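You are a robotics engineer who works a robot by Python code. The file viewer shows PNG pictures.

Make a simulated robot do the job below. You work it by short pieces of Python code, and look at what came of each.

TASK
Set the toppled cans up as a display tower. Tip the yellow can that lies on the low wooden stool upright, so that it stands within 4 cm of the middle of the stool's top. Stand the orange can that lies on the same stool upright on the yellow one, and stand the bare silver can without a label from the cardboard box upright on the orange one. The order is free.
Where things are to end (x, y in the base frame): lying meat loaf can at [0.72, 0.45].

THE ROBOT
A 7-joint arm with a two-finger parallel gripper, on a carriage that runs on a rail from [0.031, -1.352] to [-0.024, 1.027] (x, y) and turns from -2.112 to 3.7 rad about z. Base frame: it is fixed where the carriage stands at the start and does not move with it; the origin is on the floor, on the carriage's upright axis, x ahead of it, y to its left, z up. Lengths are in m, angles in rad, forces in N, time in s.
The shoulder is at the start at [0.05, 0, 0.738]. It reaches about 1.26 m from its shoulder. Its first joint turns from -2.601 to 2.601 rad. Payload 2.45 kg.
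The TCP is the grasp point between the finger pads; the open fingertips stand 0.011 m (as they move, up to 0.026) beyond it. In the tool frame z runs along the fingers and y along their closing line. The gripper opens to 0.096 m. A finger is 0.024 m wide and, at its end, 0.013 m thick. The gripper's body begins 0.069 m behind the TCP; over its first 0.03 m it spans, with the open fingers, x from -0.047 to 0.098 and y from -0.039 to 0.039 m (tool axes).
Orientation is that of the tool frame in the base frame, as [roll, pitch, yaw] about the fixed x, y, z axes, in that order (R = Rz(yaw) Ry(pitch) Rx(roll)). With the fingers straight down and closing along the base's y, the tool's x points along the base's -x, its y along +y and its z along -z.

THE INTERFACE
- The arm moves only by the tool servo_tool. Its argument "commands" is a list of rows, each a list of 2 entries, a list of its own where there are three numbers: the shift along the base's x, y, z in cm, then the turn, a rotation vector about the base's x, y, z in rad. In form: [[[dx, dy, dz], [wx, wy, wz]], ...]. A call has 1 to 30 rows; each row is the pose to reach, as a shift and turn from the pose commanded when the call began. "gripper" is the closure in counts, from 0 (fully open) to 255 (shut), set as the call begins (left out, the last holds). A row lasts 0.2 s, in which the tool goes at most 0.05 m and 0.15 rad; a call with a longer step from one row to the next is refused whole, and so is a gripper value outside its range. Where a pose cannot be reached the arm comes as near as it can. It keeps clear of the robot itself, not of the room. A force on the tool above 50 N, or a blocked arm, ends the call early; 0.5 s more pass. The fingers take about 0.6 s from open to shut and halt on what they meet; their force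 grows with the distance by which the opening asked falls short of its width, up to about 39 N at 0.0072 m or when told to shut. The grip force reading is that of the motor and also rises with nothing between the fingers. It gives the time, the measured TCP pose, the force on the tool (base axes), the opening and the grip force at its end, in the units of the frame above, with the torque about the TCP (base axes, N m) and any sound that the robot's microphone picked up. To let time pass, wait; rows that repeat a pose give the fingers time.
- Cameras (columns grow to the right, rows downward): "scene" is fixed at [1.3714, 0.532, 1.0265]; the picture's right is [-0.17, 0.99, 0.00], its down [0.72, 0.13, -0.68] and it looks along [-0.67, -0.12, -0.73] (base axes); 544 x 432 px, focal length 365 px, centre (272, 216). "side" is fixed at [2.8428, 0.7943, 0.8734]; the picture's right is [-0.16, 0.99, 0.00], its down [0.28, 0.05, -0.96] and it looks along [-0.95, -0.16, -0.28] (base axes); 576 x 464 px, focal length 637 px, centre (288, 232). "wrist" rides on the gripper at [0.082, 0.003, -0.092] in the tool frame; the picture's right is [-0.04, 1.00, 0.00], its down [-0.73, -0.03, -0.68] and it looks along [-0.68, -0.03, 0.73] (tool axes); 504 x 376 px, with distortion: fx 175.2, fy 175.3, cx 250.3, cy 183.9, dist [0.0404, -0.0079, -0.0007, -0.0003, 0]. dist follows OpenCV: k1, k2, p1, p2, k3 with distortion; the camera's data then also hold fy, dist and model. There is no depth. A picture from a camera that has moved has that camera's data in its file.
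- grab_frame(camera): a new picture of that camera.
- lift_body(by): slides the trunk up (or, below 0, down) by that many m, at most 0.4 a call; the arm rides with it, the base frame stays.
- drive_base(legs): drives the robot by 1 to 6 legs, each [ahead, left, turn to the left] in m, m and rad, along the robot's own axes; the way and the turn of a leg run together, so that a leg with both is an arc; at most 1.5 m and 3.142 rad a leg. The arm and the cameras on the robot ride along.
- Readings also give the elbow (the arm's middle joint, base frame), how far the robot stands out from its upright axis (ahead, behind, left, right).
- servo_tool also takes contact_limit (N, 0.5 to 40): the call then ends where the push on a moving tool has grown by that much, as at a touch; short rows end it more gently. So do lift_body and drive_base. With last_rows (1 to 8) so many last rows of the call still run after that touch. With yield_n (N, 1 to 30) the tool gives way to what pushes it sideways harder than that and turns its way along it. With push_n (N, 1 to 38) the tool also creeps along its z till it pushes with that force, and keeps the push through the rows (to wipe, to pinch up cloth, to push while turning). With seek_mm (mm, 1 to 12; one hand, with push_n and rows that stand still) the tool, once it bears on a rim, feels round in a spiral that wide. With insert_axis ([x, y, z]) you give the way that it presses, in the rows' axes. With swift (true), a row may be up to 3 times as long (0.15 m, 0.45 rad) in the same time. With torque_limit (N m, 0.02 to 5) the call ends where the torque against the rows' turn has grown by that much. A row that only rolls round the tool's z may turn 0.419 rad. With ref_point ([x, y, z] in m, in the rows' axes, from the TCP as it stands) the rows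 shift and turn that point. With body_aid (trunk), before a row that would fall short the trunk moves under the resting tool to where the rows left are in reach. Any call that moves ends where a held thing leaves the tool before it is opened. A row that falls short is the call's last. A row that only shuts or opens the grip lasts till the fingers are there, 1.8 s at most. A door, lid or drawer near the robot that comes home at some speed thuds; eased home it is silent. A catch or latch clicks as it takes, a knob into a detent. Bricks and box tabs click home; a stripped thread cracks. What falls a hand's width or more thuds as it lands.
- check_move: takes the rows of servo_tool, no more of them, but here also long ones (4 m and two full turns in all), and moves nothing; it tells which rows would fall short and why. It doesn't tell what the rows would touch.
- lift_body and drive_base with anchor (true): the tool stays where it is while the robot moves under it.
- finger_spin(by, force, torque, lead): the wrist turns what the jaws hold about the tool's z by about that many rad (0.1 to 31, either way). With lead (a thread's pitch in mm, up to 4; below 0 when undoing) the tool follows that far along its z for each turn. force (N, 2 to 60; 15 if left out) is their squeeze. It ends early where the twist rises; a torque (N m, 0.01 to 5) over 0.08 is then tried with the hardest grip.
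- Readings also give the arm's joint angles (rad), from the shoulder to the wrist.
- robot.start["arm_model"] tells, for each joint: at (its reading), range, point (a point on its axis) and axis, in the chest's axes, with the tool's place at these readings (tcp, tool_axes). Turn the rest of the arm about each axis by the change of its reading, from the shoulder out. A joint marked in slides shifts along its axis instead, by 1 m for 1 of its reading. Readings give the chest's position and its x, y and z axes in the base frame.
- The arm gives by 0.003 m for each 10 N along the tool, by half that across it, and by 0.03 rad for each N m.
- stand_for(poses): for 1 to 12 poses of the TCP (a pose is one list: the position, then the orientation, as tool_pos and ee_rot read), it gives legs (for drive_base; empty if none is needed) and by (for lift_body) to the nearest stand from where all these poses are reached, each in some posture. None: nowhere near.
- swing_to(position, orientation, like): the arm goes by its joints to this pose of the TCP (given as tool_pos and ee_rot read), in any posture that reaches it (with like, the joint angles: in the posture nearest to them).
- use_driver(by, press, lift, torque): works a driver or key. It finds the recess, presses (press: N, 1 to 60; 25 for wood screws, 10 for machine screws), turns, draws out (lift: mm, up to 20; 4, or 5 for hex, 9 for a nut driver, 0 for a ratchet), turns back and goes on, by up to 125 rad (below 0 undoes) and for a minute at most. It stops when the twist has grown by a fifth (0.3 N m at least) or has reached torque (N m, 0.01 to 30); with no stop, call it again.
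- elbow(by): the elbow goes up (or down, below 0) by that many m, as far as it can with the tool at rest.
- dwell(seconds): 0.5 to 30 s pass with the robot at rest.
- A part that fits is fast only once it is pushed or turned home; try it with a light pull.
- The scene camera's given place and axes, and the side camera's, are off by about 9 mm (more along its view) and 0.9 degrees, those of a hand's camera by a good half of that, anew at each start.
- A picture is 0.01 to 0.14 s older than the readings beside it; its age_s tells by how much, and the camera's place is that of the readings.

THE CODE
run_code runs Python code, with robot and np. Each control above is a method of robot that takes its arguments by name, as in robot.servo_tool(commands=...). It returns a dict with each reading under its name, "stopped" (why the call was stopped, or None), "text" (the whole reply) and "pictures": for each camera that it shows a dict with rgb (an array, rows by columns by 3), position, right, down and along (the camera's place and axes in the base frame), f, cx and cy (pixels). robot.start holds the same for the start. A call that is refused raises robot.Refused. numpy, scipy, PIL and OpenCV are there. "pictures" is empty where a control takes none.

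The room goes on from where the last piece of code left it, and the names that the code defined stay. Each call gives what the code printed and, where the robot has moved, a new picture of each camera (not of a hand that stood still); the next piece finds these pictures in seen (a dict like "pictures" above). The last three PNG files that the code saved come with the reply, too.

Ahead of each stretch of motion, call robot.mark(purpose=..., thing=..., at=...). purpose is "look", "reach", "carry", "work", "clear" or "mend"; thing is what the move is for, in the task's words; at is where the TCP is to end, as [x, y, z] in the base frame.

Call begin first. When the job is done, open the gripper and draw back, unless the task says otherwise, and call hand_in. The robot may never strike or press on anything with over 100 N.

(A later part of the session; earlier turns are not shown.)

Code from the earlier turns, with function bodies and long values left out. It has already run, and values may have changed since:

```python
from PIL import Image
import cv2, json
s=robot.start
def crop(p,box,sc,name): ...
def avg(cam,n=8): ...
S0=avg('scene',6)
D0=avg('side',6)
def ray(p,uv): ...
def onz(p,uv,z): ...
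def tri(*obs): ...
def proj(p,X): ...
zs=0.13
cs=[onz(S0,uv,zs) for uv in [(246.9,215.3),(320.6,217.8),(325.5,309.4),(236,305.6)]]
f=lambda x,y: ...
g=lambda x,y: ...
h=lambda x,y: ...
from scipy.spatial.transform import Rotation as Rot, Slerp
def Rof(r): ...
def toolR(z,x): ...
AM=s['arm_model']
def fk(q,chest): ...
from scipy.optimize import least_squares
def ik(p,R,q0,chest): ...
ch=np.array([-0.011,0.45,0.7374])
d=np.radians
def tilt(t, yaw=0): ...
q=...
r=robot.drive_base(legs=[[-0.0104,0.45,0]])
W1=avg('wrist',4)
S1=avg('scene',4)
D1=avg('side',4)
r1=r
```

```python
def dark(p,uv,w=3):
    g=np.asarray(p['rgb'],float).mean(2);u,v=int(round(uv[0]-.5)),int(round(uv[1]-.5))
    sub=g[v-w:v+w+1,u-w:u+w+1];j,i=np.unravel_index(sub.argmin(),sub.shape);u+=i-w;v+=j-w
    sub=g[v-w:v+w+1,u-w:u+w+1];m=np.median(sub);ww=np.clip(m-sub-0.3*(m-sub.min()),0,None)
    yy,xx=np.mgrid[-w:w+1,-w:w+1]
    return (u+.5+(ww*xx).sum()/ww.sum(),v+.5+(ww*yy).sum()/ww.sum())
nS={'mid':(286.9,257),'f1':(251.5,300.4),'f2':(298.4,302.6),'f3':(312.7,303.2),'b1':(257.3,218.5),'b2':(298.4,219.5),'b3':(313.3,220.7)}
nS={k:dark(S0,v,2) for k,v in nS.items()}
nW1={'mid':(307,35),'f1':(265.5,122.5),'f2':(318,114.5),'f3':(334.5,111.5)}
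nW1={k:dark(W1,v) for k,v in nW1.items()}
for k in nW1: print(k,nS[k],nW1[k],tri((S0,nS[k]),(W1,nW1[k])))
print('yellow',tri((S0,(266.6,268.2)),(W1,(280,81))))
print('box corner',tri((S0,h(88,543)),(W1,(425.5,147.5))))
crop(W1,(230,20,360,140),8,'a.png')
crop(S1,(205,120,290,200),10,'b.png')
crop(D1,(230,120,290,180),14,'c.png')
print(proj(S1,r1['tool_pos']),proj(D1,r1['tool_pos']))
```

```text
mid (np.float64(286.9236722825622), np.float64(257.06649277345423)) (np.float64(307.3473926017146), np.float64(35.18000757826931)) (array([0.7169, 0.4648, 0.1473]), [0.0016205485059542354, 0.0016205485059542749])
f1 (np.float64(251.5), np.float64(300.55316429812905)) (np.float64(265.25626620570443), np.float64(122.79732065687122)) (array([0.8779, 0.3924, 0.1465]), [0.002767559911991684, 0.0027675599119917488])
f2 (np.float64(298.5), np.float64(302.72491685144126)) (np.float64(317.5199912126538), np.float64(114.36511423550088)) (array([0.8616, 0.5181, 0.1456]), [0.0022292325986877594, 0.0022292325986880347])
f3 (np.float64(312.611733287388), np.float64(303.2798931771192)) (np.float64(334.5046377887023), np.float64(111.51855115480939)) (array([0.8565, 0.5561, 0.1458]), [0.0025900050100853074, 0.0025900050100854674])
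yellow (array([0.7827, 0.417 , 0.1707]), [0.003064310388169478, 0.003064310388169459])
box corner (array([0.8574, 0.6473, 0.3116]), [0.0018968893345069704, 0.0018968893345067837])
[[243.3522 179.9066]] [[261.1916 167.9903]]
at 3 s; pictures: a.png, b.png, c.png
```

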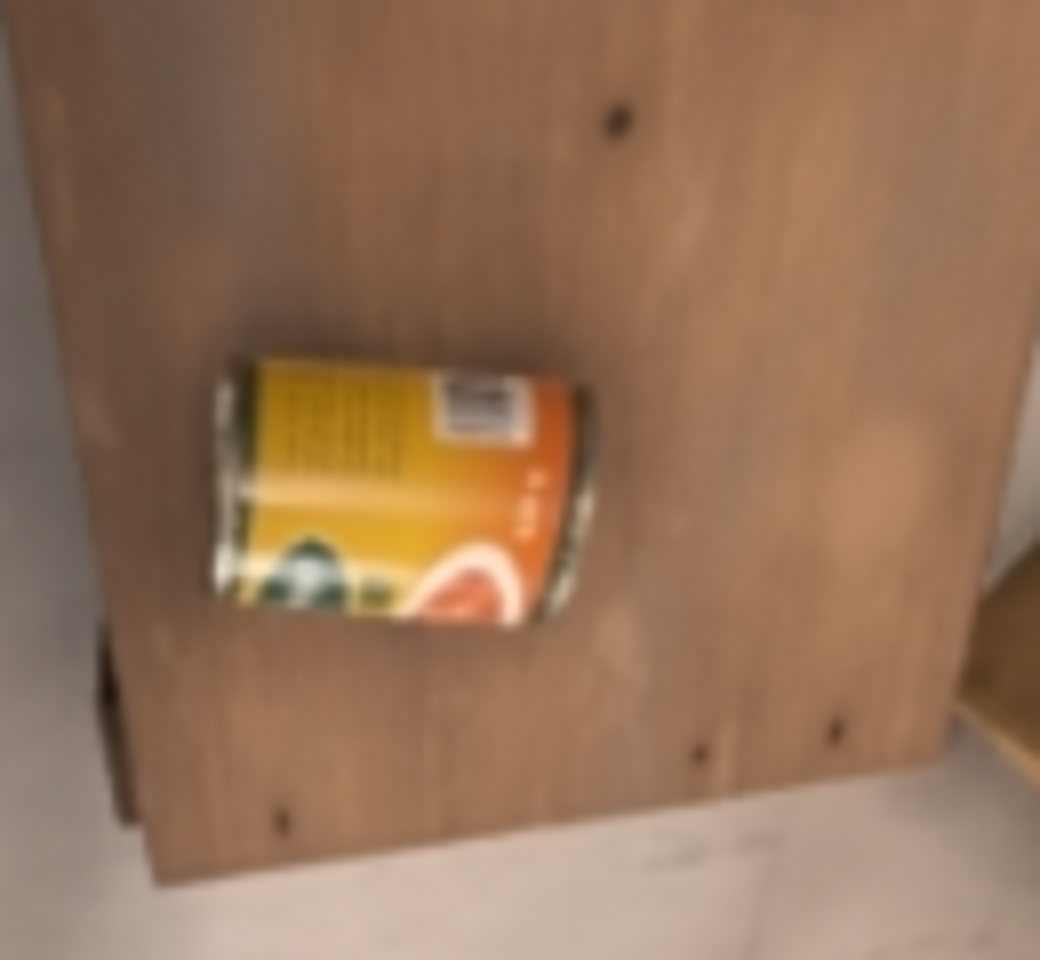

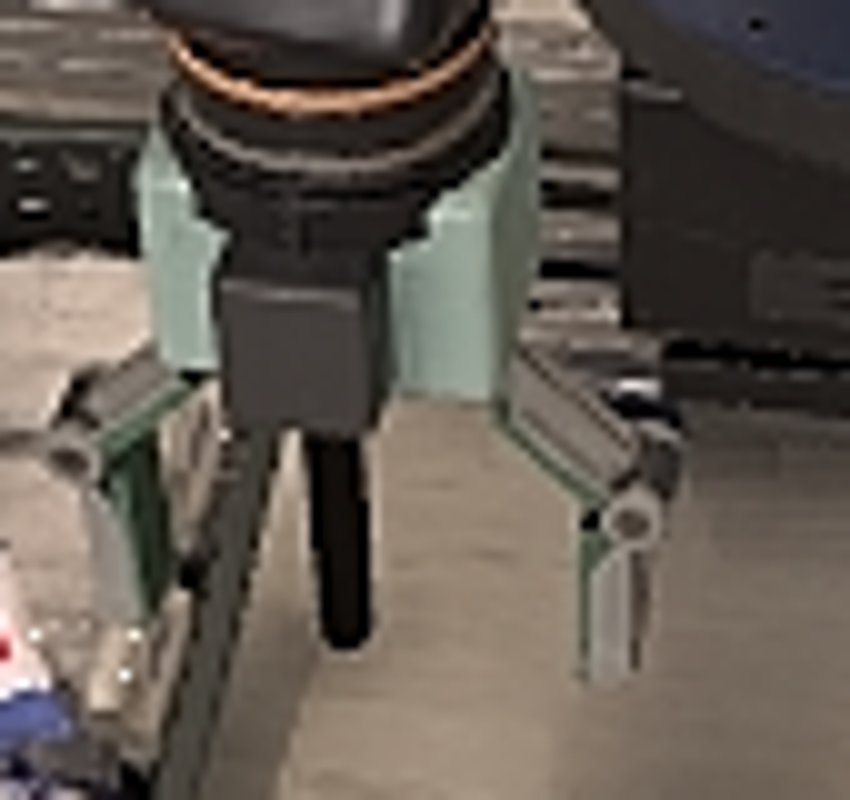

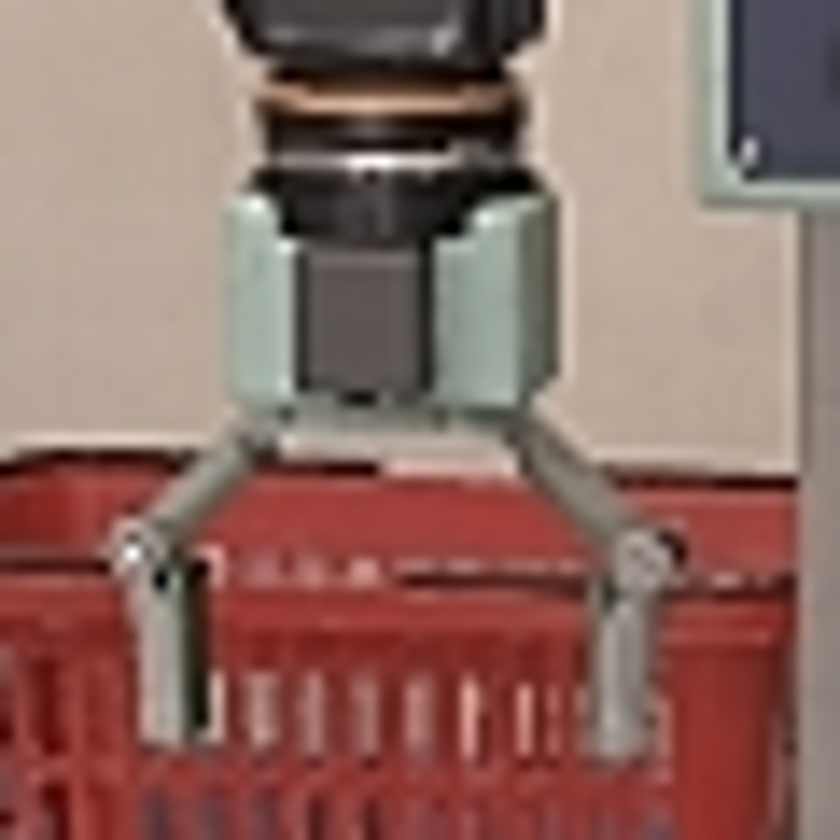

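```python
e=[onz(W1,(230+x/8,20+y/8),0.171) for x,y in [(260,357),(570,378),(240,607),(520,627)]]
print(np.array(e),[np.degrees(np.arctan2(-(b-a)[0],(b-a)[1])) for a,b in [(e[0],e[1]),(e[2],e[3])]])
from scipy.ndimage import gaussian_filter1d
CP=np.array(r1['tool_pos']);CR=Rof(r1)
def plan(wps,vs=0.04,ws=0.135,smooth=1.0,p0=None,R0=None):
    p0=CP if p0 is None else p0;R0=CR if R0 is None else R0
    Ps=[p0]+[np.array(w[0],float) for w in wps];Rs=[R0]+[w[1] for w in wps]
    T=[0]
    for i in range(len(wps)):
        v=wps[i][2] if len(wps[i])>2 else vs
        T.append(T[-1]+max(np.linalg.norm(Ps[i+1]-Ps[i])/v,Rot.from_matrix(Rs[i+1]@Rs[i].T).magnitude()/ws,1e-3))
    pad=smooth
    t=np.arange(-3*pad-.1,T[-1]+3*pad+.1,0.01);tc=np.clip(t,0,T[-1])
    P_=np.stack([np.interp(tc,T,np.array(Ps)[:,k]) for k in range(3)],1)
    Q=Slerp(T,Rot.from_matrix(np.array(Rs)))(tc).as_quat()
    for i in range(1,len(Q)):
        if Q[i]@Q[i-1]<0:Q[i]*=-1
    if pad>0:
        from scipy.ndimage import uniform_filter1d as uf
        n=int(2*pad/0.01)|1;P_=uf(P_,n,axis=0,mode='nearest');Q=uf(Q,n,axis=0,mode='nearest')
    N=int(np.ceil(T[-1]+2*pad-1e-6));ts=np.linspace(-pad,T[-1]+pad,N+1)[1:]
    out=[(P_[np.argmin(abs(t-x))],Rot.from_quat(Q[np.argmin(abs(t-x))]).as_matrix()) for x in ts]
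    out[-1]=(Ps[-1],Rs[-1])
    return out
def rows_of(path):
    return [[[float(x) for x in (p-CP)*100],[float(x) for x in Rot.from_matrix(R@CR.T).as_rotvec()]] for p,R in path]
def brief(r):
    print({k:r.get(k) for k in ['stopped','time','tool_pos','ee_rot','force','torque','width','grip_force','joint angles']})
def go(wps,vs=0.04,ws=0.135,smooth=1.0,**kw):
    global CP,CR,last
    path=plan(wps,vs,ws,smooth);assert len(path)<=30,len(path)
    r=robot.servo_tool(commands=rows_of(path),**kw);last=r
    if r['stopped']: CP=np.array(r['tool_pos']);CR=Rof(r)
    else: CP,CR=path[-1]
    print(r['text']);print('rows',len(path),'err',np.array(r['tool_pos'])-path[-1][0],Rot.from_matrix(Rof(r)@path[-1][1].T).as_rotvec())
    return r
def chk(wps,**kw): print(robot.check_move(commands=rows_of(plan(wps,**kw)))['text'])
Ry=tilt(d(40),d(-5))
pre=np.array([0.782,0.408,0.174])-0.085*Ry[:,2]
chk([(pre,Ry)])
robot.mark(purpose="reach",thing="yellow can",at=[0.782,0.408,0.174])
r2=go([(pre,Ry)],gripper=0)
W2=avg('wrist',4); S2=avg('scene',4); D2=avg('side',4)
crop(W2,(0,0,504,376),3,'a.png')
```

```text
[[0.7538 0.3842 0.171 ]
 [0.7603 0.4584 0.171 ]
 [0.8079 0.3801 0.171 ]
 [0.8151 0.4549 0.171 ]] [np.float64(-5.040084746274282), np.float64(-5.550243445330633)]
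every row is in reach
time: 6.4
tool_pos: [0.7783, 0.3553, 0.2403]
ee_rot: [3.135, -0.7, 1.489]
force: [0.1, -0.9, 0.4]
torque: [0.0, -0.02, 0.0]
width: 0.0958
grip_force: 0.0
joint angles: [0.328, 1.161, 0.178, 0.194, 0.691, -1.398, 1.133]
elbow: [0.6797, 0.2447, 0.445]
joints allow a turn about the tool's z of: [1.745, -4.014]
trunk travel left (down, up): [-0.243, 0.467]
robot x, y, heading: [-0.0073, 0.4499, 0.012]
stands out: [0.855, 0.267, 0.787, 2.015]
chest position: [-0.0118, 0.4514, 0.7377]
chest axes: [[0.9999, 0.0139, 0.0], [-0.0139, 0.9999, 0.0], [0.0, 0.0, 1.0]]
rows 16 err [0.0011 0.0017 0.0012] [ 0.0014 -0.0052  0.0012]
at 6 s; pictures: scene, wrist, side, a.png
```

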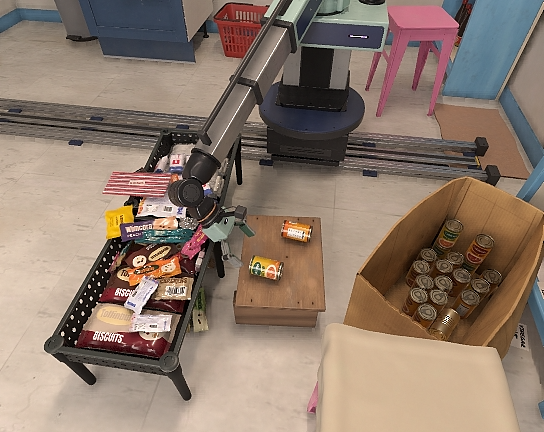

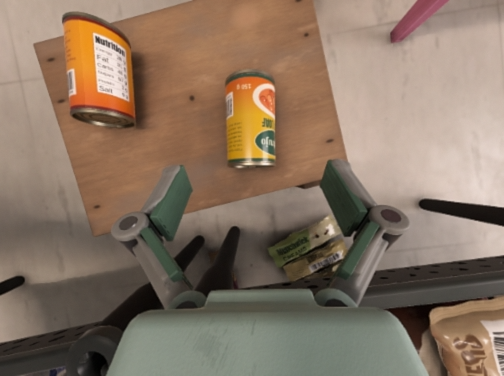

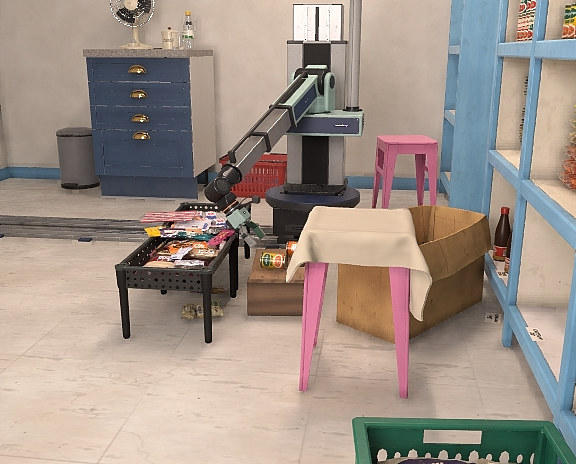

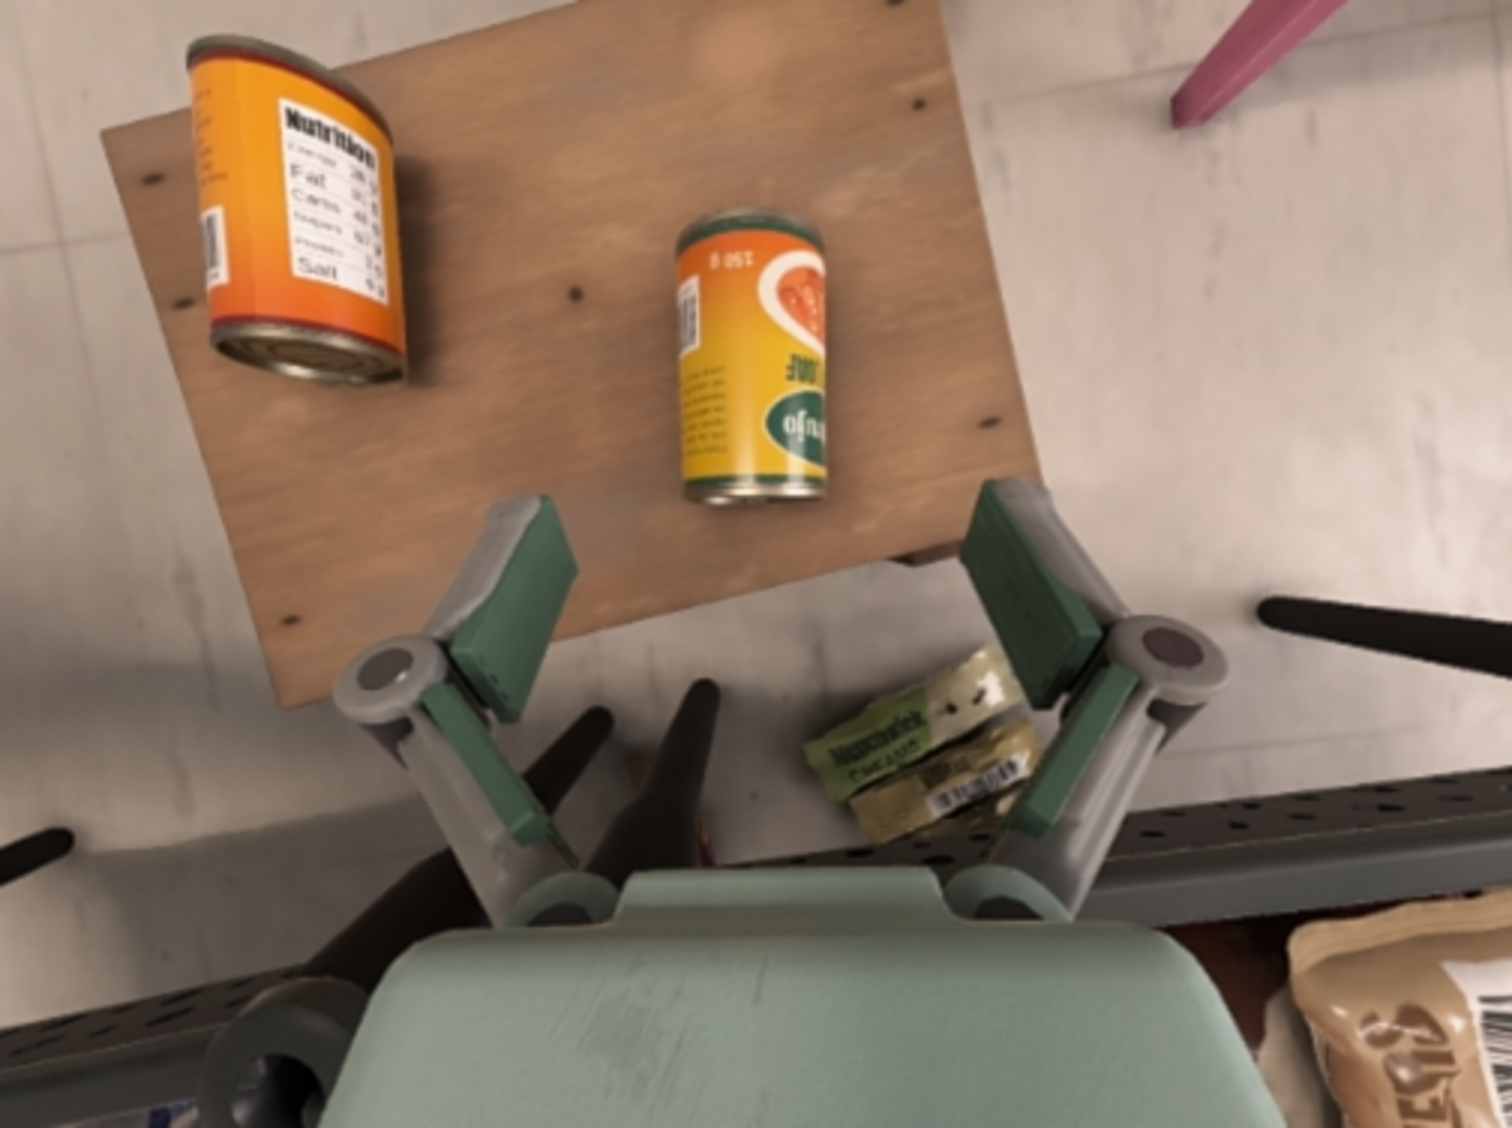

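```python
nW2={'mid':(575,294),'f1':(989,422),'f2':(919,104),'b1':(290,620),'b2':(182,303),'b3':(151,179)}
nW2={k:dark(W2,(v[0]/3,v[1]/3),5) for k,v in nW2.items()}
nW2.update(BR=(100/3,131/3),BL=(281/3,710/3))
nW1.update(FL=(230+155/8,20+887/8),FR=(230+948/8,20+762/8))
nS.update(BL=(246.7,215.2),BR=(320.6,217.8),FR=(325.5,309.4),FL=(236,305.6))
nD={'BL':(240+197/12,230+230/12),'f1':(240+270/12,230+563/12),'f2':(240+725/12,230+570/12)}
# floor points: rack feet, pink leg
nW2.update(ft1=(1265/3,610/3),pk=(1183/3,115/3)); nW1.update(ft1=(229.5,164.5),pk=(313,157))
nS.update(ft1=(187,397));nD.update(ft1=(110+591/6,170+1032/6))
views=[('scene',S0,nS),('side',D0,nD),('wrist',W1,nW1),('wrist',W2,nW2)]
def corr(p,c):
    B=np.stack([p['right'],p['down'],p['along']],1);q=dict(p)
    q['position']=np.array(p['position'])+B@c[:3];B=B@Rot.from_rotvec(c[3:]).as_matrix()
    q['right'],q['down'],q['along']=B.T;return q
def T(r,pt): return np.array(r['tool_pos'])+Rof(r)@np.array(pt)
known=[('scene',S1,T(r1,[-0.012,0.0545,0.011]),(205+607/10,120+685/10),1),('scene',S1,T(r1,[-0.012,-0.0545,0.011]),(205+125/10,120+620/10),1),
 ('side',D1,T(r1,[-0.012,0.0545,0.011]),(230+618/14,120+757/14),1),('side',D1,T(r1,[-0.012,-0.0545,0.011]),(230+168/14,120+745/14),1)]
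padobs=[((1,-1),(547/3,495/3)),((-1,-1),(578/3,570/3)),((1,1),(985/3,480/3)),((-1,1),(959/3,557/3))]
free3={}
def BA():
    names=sorted({k for _,_,o in views for k in o})
    fl=('ft1','pk')
    x0=np.r_[np.zeros(18),0.14,0.0115,0.011]
    for n in names:
        for _,p,o in views:
            if n in o: x0=np.r_[x0,onz(p,o[n],free3.get(n,0 if n in fl else 0.14))];break
    idx={'wrist':0,'scene':6,'side':12}
    def res(x,show=False):
        out=[];X=dict(zip(names,x[21:].reshape(-1,3)))
        for n in names:
            if n not in free3: out.append([(X[n][2]-(0.003 if n in fl else x[18]))/(0.003 if n in fl else 0.0005)])
        for c,p,o in views:
            pc=corr(p,x[idx[c]:idx[c]+6])
            for n,uv in o.items():
                e=proj(pc,X[n])[0]-uv;out.append(e/(1.5 if n in fl else 0.5))
                if show and np.abs(e).max()>0.9:print(c,n,e)
        for c,p,Xk,uv,sg in known: out.append((proj(corr(p,x[idx[c]:idx[c]+6]),Xk)[0]-uv)/sg)
        for (a,b),uv in padobs: out.append((proj(corr(W2,x[:6]),T(r2,[a*x[19],b*0.0479,x[20]]))[0]-uv)/0.7)
        out+= [x[:3]/0.003,x[3:6]/0.006,x[6:9]/0.008,x[9:12]/0.011,x[12:15]/0.008,x[15:18]/0.011,[(x[19]-0.0115)/0.001,(x[20]-0.011)/0.0007]]
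        return np.concatenate(out)
    so=least_squares(res,x0,loss='soft_l1',f_scale=2);x=so.x;res(x,True)
    sd=np.sqrt(np.diag(np.linalg.inv(so.jac.T@so.jac)))
    print('cost',so.cost,'\n',x[:18].reshape(3,6),x[18:21],'sd',sd[:6],sd[18])
    return {c:x[i:i+6] for c,i in idx.items()},x[18],dict(zip(names,x[21:].reshape(-1,3)))
C,zs,X=BA()
print(X);print('centre',np.mean([X[k] for k in ['BL','BR','FL','FR']],0))
def lying(p,e1,e2,z0):
    # two silhouette edges -> axis and radius for a can resting on z0
    o=np.array(p['position']);ns=[]
    for e,oth in ((e1,e2),(e2,e1)):
        n=np.cross(ray(p,e[0])[1],ray(p,e[1])[1]);n/=np.linalg.norm(n)
        if n@ray(p,oth[0])[1]<0:n=-n
        ns.append(n)
    c0=np.mean([onz(p,u,z0+0.027) for u in list(e1)+list(e2)],0);a0=onz(p,e1[1],z0+.027)-onz(p,e1[0],z0+.027);th0=np.arctan2(a0[1],a0[0])
    def res(x):
        a=np.array([np.cos(x[0]),np.sin(x[0]),0]);c=c0+x[1]*np.array([-a[1],a[0],0]);c[2]=z0+x[2];out=[]
        for u in list(e1)+list(e2):
            n=np.cross(ray(p,u)[1],a);out.append(abs((c-o)@n)/np.linalg.norm(n)-x[2])
        return np.array(out)*1000
    so=least_squares(res,[th0,0,0.027]);x=so.x;a=np.array([np.cos(x[0]),np.sin(x[0]),0]);c=c0+x[1]*np.array([-a[1],a[0],0]);c[2]=z0+x[2]
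    return c,a,x[2],so.fun
t3=lambda *a:[(x/3,y/3) for x,y in a]
Wc=corr(W2,C['wrist'])
cy_,ay,ry,fy=lying(Wc,t3((683,480),(677,260)),t3((827,475),(825,255)),zs);print(cy_,ay,ry,fy)
print('ends',onz(Wc,(752/3,207/3),zs+2*ry),onz(Wc,(755/3,495/3),zs+2*ry))
co,ao,ro,fo=lying(Wc,t3((210,320),(190,72)),t3((406,350),(393,145)),zs);print(co,ao,ro,fo)
def drawcan(p,cans,name,sc=3,box=None):
    im=cv2.resize(np.asarray(p['rgb']).astype(np.uint8),None,fx=sc,fy=sc,interpolation=cv2.INTER_CUBIC)
    for c,a,r,L in cans:
        a=np.array(a,float);u=np.cross(a,[0.3,0.2,1.]);u/=np.linalg.norm(u);v=np.cross(a,u);th=np.linspace(0,2*np.pi,60)[:,None]
        for sg in (-1,1):
            for q in proj(p,c+sg*a*L/2+r*(np.cos(th)*u+np.sin(th)*v))*sc: cv2.circle(im,(int(q[0]),int(q[1])),1,(0,255,255),-1)
    im=Image.fromarray(im)
    if box: im=im.crop([b*sc for b in box])
    im.save(name)
drawcan(Wc,[(cy_,ay,ry,0.088),(co,ao,ro,0.088)],'a.png',4,(30,0,330,200))
```

```text
scene ft1 [ 1.0715 -1.1931]
wrist pk [-0.9098 -0.8043]
wrist ft1 [1.2403 0.6614]
cost 15.58475569288192 
 [[-0.0056 -0.0031  0.006   0.0077  0.0061  0.0049]
 [ 0.003  -0.0027  0.0117 -0.0069 -0.0013 -0.008 ]
 [-0.0017  0.0023  0.0004  0.004   0.0053 -0.0006]] [0.138  0.0117 0.0101] sd [0.0005 0.0007 0.0009 0.0021 0.0027 0.003 ] 0.001550845273163133
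{'BL': array([0.5703, 0.3105, 0.1379]), 'BR': array([0.538 , 0.5484, 0.1379]), 'FL': array([0.8968, 0.3539, 0.1378]), 'FR': array([0.8652, 0.5931, 0.138 ]), 'b1': array([0.5795, 0.3474, 0.138 ]), 'b2': array([0.5585, 0.4793, 0.1379]), 'b3': array([0.5553, 0.5279, 0.1379]), 'f1': array([0.8757, 0.3934, 0.1381]), 'f2': array([0.8595, 0.5191, 0.1381]), 'f3': array([0.8544, 0.5569, 0.138 ]), 'ft1': array([ 1.1018,  0.2682, -0.0006]), 'mid': array([0.7149, 0.4653, 0.138 ]), 'pk': array([1.0703, 0.5865, 0.0027])}
centre [0.7176 0.4515 0.1379]
[0.7821 0.4192 0.1641] [0.1015 0.9948 0.    ] 0.026113176079786846 [-0.0076  0.0076 -0.0076  0.0076]
ends [0.7871 0.4597 0.1902] [0.7775 0.3727 0.1902]
[0.6325 0.4871 0.164 ] [0.1012 0.9949 0.    ] 0.026059197100925375 [-0.0252  0.0252 -0.0214  0.0214]
at 6 s; pictures: a.png
```

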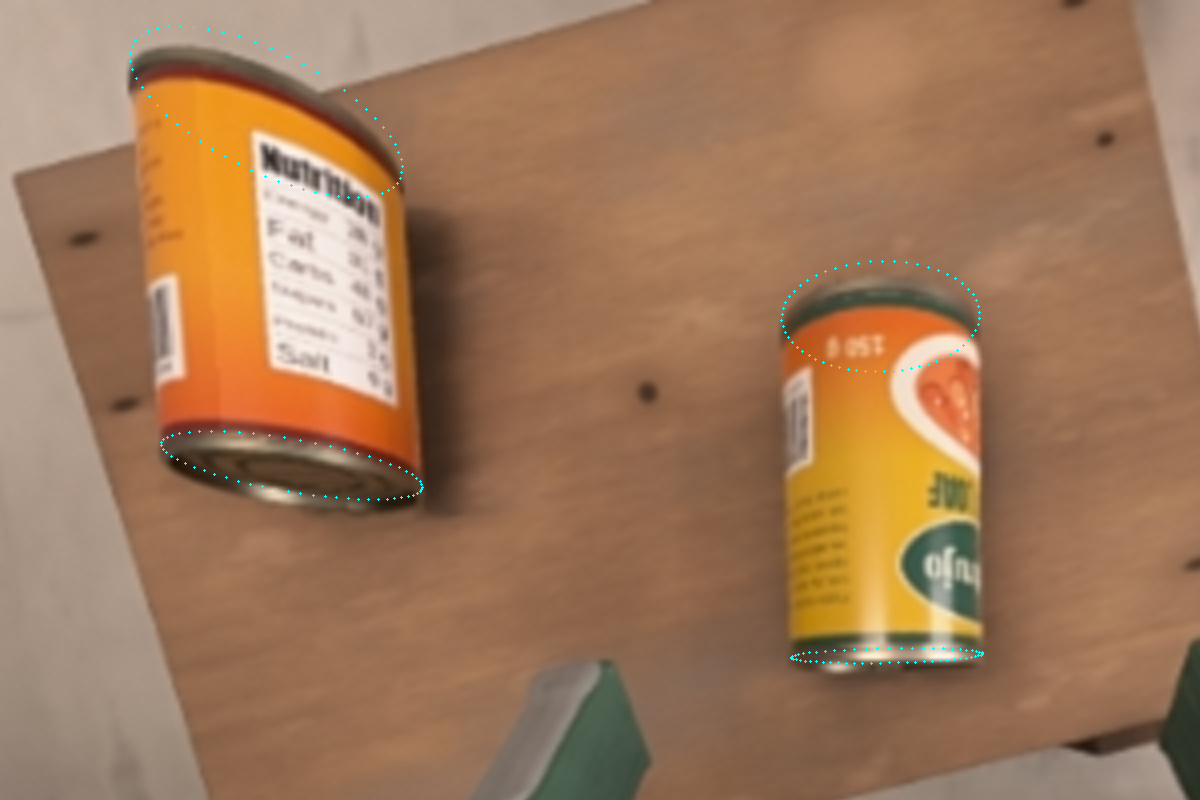

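```python
yc=np.array([0.7818,0.4162,0.1641]);Ry=tilt(d(40),d(-5.8))
gp=yc-0.008*ay+[0,0,0.004]
bias=np.array([0.0005,0.001,0.0005])
robot.mark(purpose="reach",thing="yellow can",at=gp.tolist())
r3=go([(gp-bias,Ry)],vs=0.02)
W3=avg('wrist',3)
def grip(c,n=1):
    global last
    last=robot.servo_tool(commands=[[[0,0,0],[0,0,0]]]*n,gripper=c);print(last['text']);return last
if not r3['stopped'] and np.linalg.norm(r3['force'])<3:
    r4=grip(255)
    W4=avg('wrist',3)
    drawcan(corr(W3,C['wrist']),[(yc,ay,0.0262,0.087)],'a.png',3)
    drawcan(corr(W4,C['wrist']),[(yc,ay,0.0262,0.087)],'b.png',3)
```

```text
time: 8.3
tool_pos: [0.7834, 0.4077, 0.1679]
ee_rot: [-3.136, -0.698, 1.465]
force: [-0.8, 0.7, -1.3]
torque: [0.03, -0.05, -0.05]
width: 0.0958
grip_force: 0.2
joint angles: [0.26, 1.077, 0.188, 0.204, 0.724, -1.288, 1.143]
elbow: [0.6848, 0.2925, 0.3782]
joints allow a turn about the tool's z of: [1.745, -4.014]
trunk travel left (down, up): [-0.243, 0.467]
robot x, y, heading: [-0.0073, 0.4499, 0.012]
stands out: [0.859, 0.267, 0.787, 2.015]
chest position: [-0.0118, 0.4514, 0.7377]
chest axes: [[0.9999, 0.0139, 0.0], [-0.0139, 0.9999, 0.0], [0.0, 0.0, 1.0]]
rows 7 err [0.0029 0.0005 0.0003] [ 0.0003  0.0043 -0.001 ]
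time: 9.5
tool_pos: [0.7834, 0.4078, 0.1679]
ee_rot: [-3.14, -0.7, 1.469]
force: [0.2, 0.0, -0.1]
mean force: [-0.13, 0.11, 0.07]
torque: [-0.01, 0.01, 0.04]
width: 0.0523
grip_force: 38.6
joint angles: [0.26, 1.077, 0.188, 0.204, 0.726, -1.286, 1.14]
elbow: [0.6836, 0.2901, 0.3802]
joints allow a turn about the tool's z of: [1.745, -4.014]
trunk travel left (down, up): [-0.243, 0.467]
robot x, y, heading: [-0.0073, 0.4499, 0.012]
stands out: [0.837, 0.267, 0.787, 2.015]
chest position: [-0.0118, 0.4514, 0.7377]
chest axes: [[0.9999, 0.0139, 0.0], [-0.0139, 0.9999, 0.0], [0.0, 0.0, 1.0]]
at 10 s; pictures: scene, wrist, side, a.png, b.png
```

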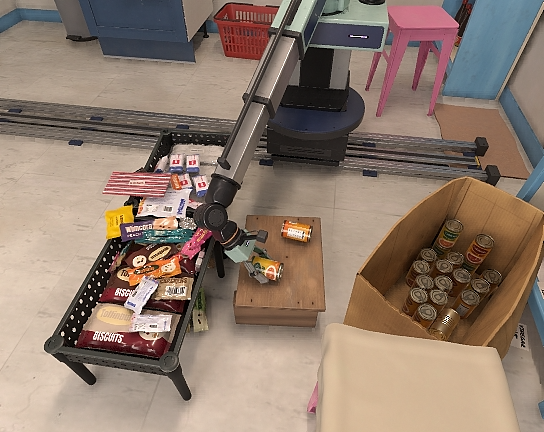

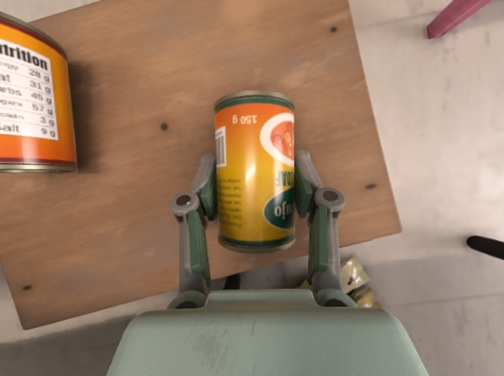

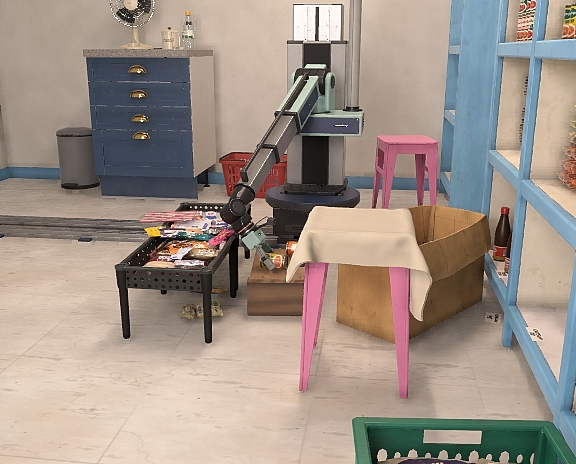

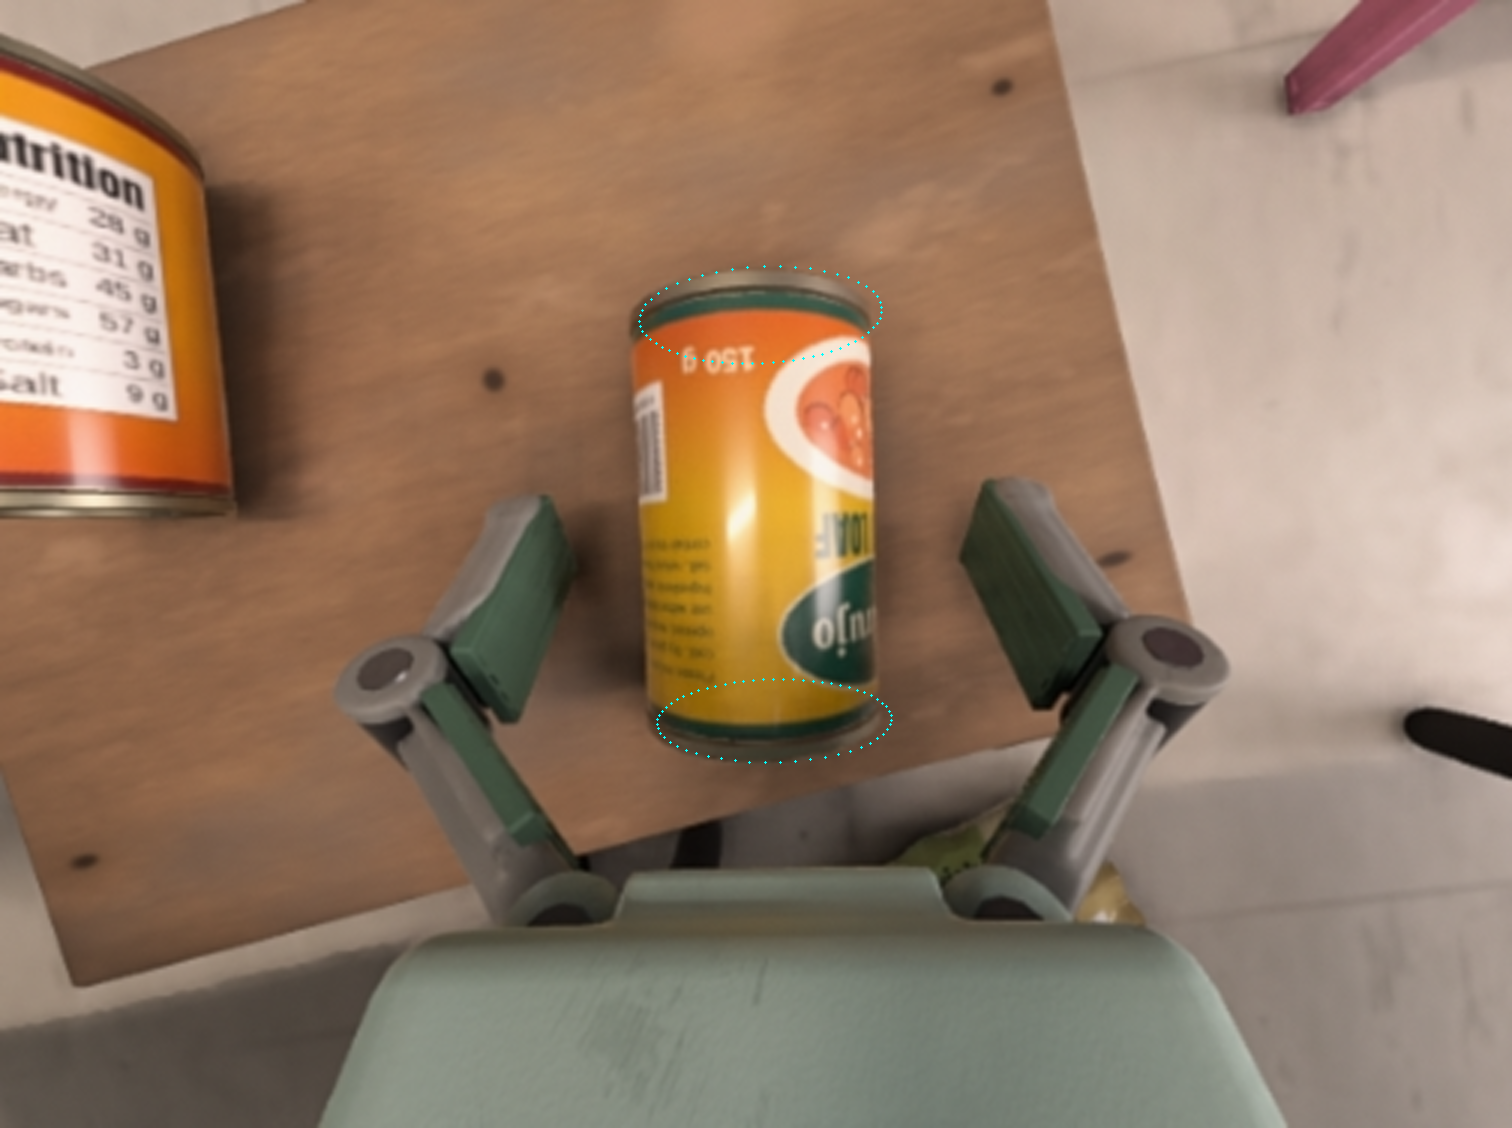

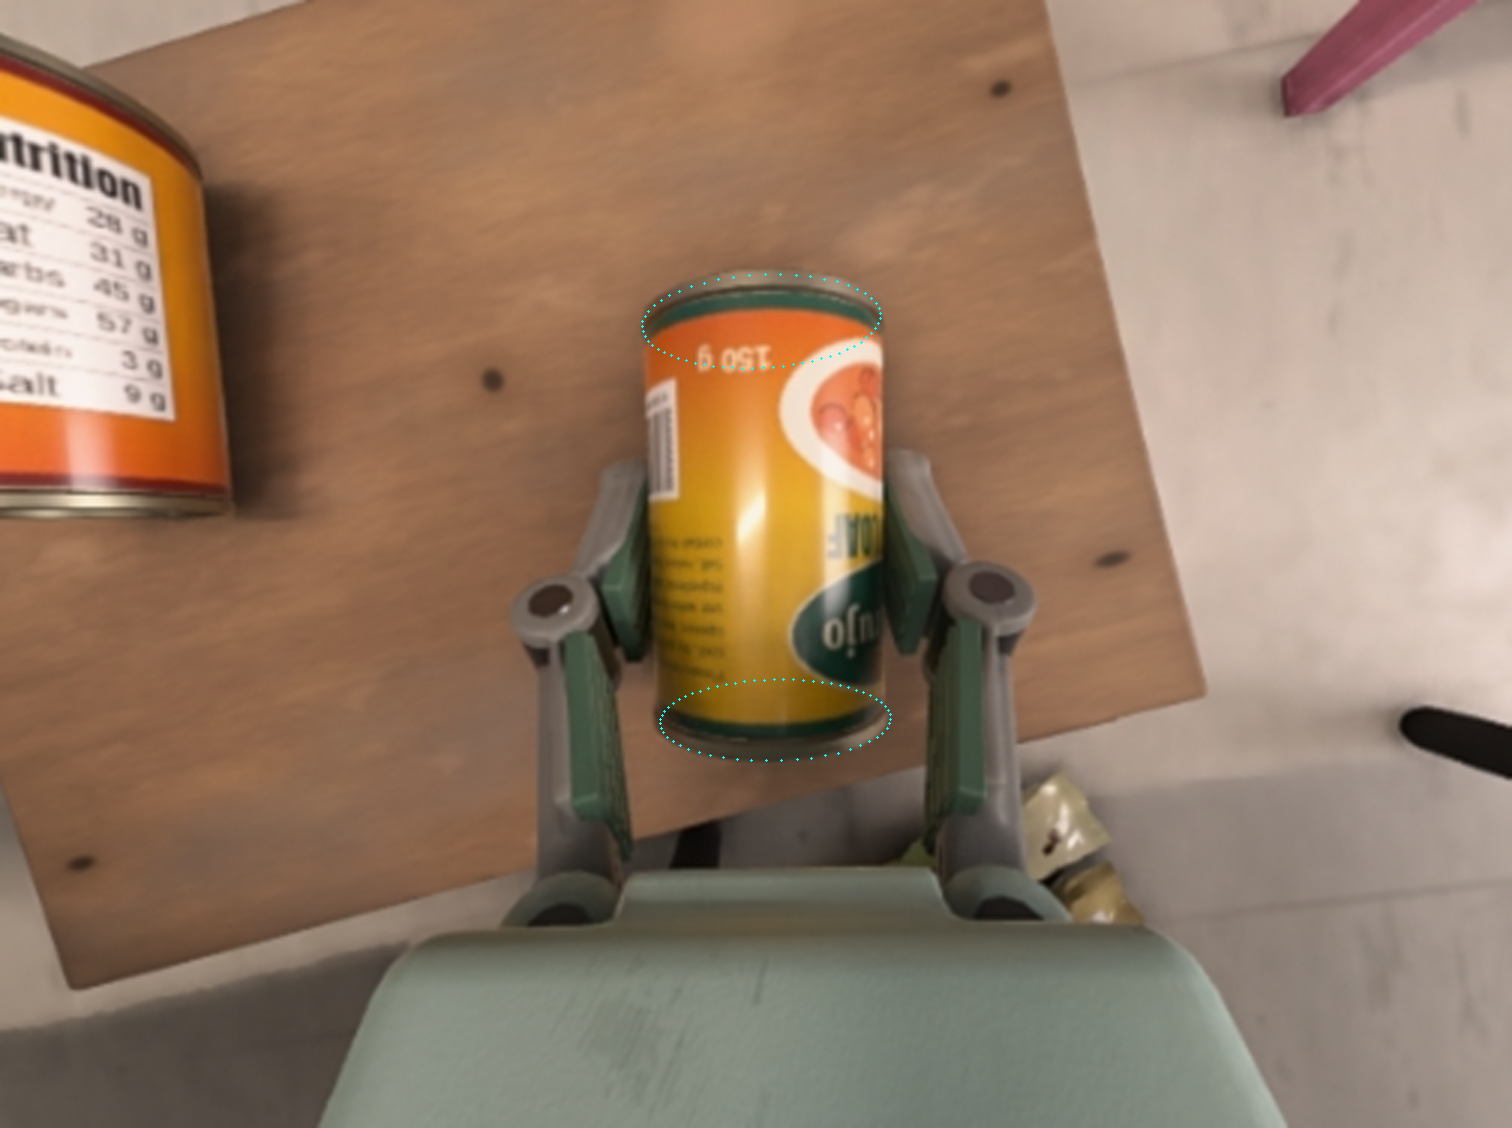

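```python
def inhand(r,c,top):
    R=Rof(r);o=R.T@(c-np.array(r['tool_pos']));o[1]=0;return o,R.T@top
oy,ty=inhand(r4,yc,-ay);print(oy,ty)
L=0.0875;RAD=0.0262
Rp=tilt(d(-50),d(5));print(Rp@ty)
tgt=np.array([0.719,0.451,zs+L/2]);pp=tgt-Rp@oy;print(pp)
wps=[(CP+[0,0,0.03],CR,0.025),((CP+pp)/2*[1,1,0]+[0,0,0.23],tilt(d(0),d(-1))),(pp+[0,0,0.03],tilt(d(-42),d(4))),(pp+[0,0,0.012],Rp)]
chk(wps)
robot.mark(purpose="carry",thing="yellow can",at=pp.tolist())
r5=go(wps)
W5=avg('wrist',3);S5=avg('scene',3);D5=avg('side',3)
drawcan(corr(W5,C['wrist']),[(T(r5,oy),Rof(r5)@ty,RAD,L)],'a.png',3)
crop(S5,(230,160,400,330),6,'b.png')
```

```text
[0.0038 0.     0.0082] [-0.7648 -0.0009 -0.6442]
[-0.0011  0.0018  1.    ]
[0.7187 0.4548 0.1899]
every row is in reach
time: 12.9
tool_pos: [0.7195, 0.4561, 0.1996]
ee_rot: [3.136, 0.873, 1.652]
force: [0.6, 0.1, -1.6]
torque: [-0.01, -0.01, 0.0]
width: 0.0523
grip_force: 39.0
joint angles: [-0.234, 1.047, 0.161, 0.175, -0.887, -1.354, 2.08]
elbow: [0.6231, 0.5993, 0.3888]
joints allow a turn about the tool's z of: [0.873, -5.061]
trunk travel left (down, up): [-0.243, 0.467]
robot x, y, heading: [-0.0073, 0.4499, 0.012]
stands out: [0.776, 0.267, 0.787, 2.015]
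chest position: [-0.0117, 0.4514, 0.7377]
chest axes: [[0.9999, 0.0139, -0.0001], [-0.0139, 0.9999, 0.0], [0.0001, 0.0, 1.0]]
rows 15 err [ 0.0008  0.0013 -0.0023] [-0.     -0.0036 -0.0018]
at 13 s; pictures: scene, wrist, side, a.png, b.png
```

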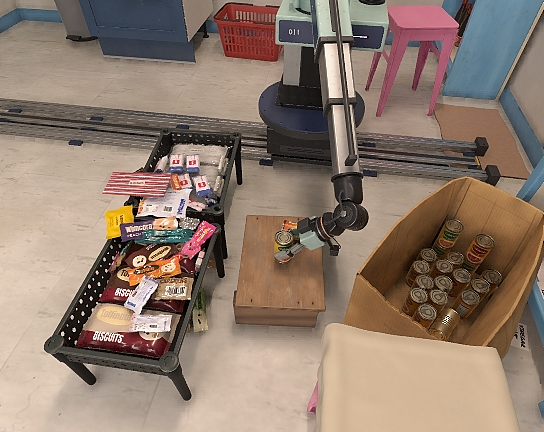

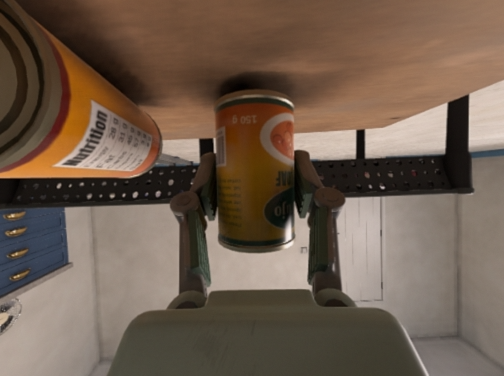

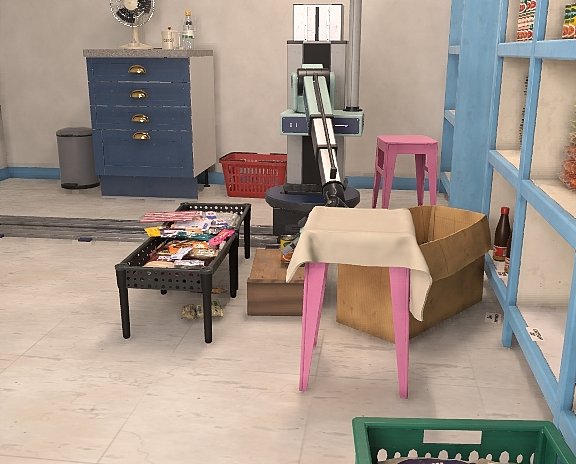

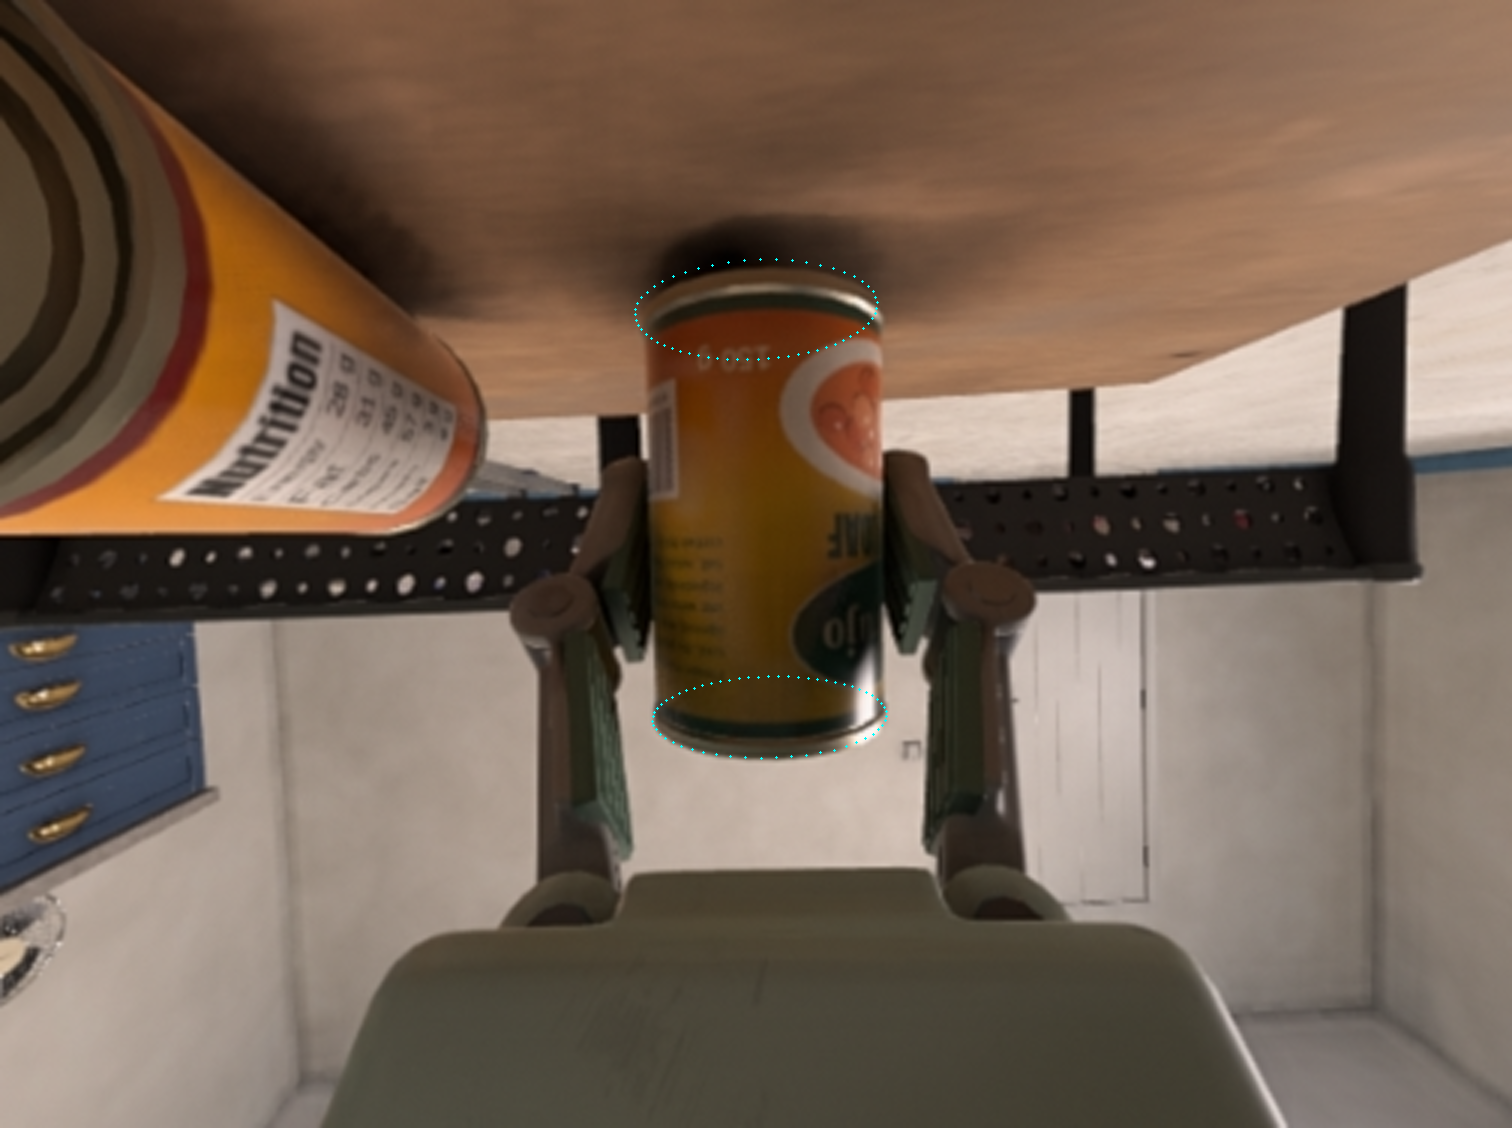

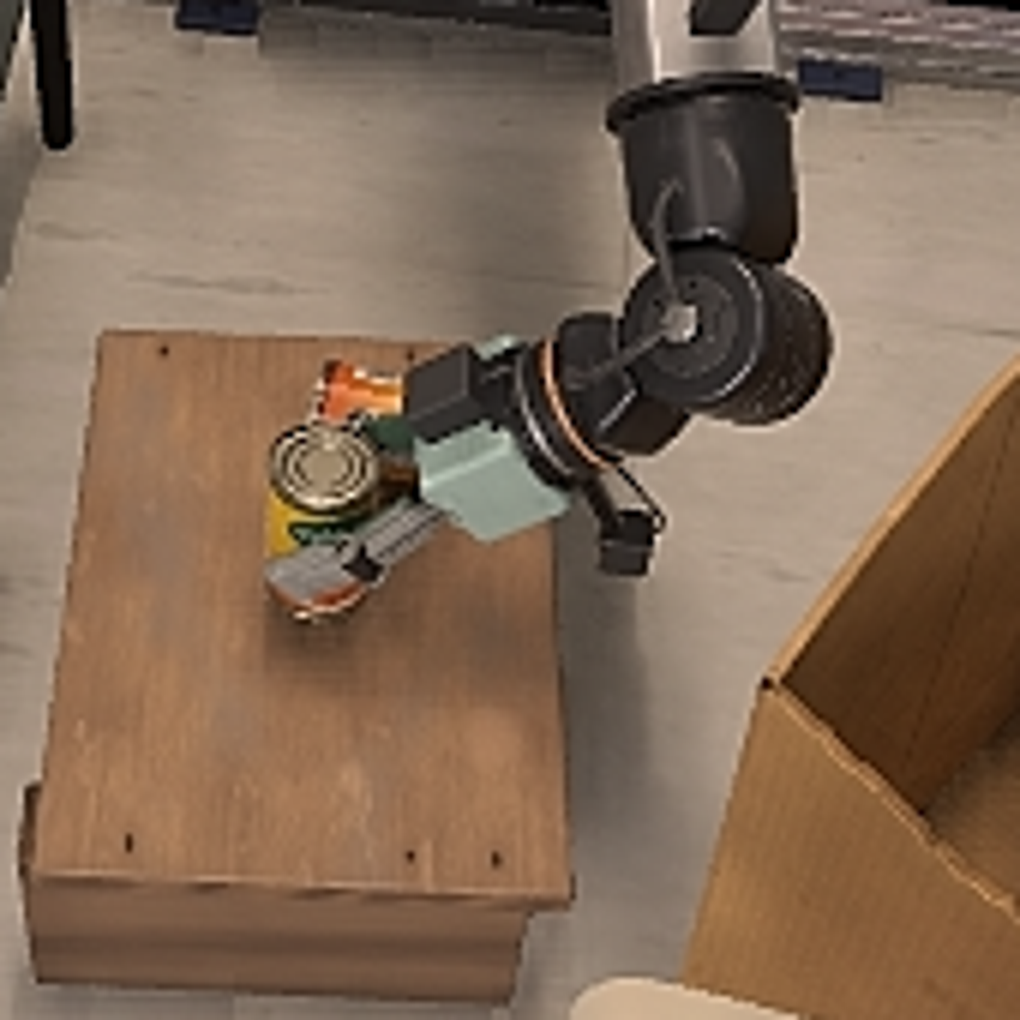

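```python
robot.mark(purpose="carry",thing="yellow can",at=pp.tolist())
r6=go([(pp+[0,0,-0.003],Rp)],vs=0.002,smooth=0,contact_limit=2.5)
print(T(r6,oy))
W6=avg('wrist',3)
crop(W6,(120,40,380,280),4,'a.png')
```

```text
time: 15.0
tool_pos: [0.7199, 0.4554, 0.1926]
ee_rot: [-3.142, 0.873, 1.657]
force: [0.5, -0.8, 0.2]
torque: [-0.03, 0.05, 0.02]
width: 0.0523
grip_force: 38.1
joint angles: [-0.234, 1.037, 0.162, 0.176, -0.888, -1.347, 2.084]
elbow: [0.6204, 0.5959, 0.3796]
joints allow a turn about the tool's z of: [0.873, -5.061]
trunk travel left (down, up): [-0.243, 0.467]
robot x, y, heading: [-0.0073, 0.4499, 0.012]
stands out: [0.777, 0.267, 0.787, 2.015]
chest position: [-0.0118, 0.4514, 0.7376]
chest axes: [[0.9999, 0.0139, 0.0], [-0.0139, 0.9999, 0.0], [0.0, 0.0, 1.0]]
stopped in row 8: the force on the tool changed by as much as was asked; the commanded pose now lies on the row's line, as far along as the tool got
rows 8 err [0.0012 0.0006 0.0057] [-0.0003 -0.0003 -0.0008]
[0.7202 0.4516 0.1844]
at 15 s; pictures: scene, wrist, side, a.png
```

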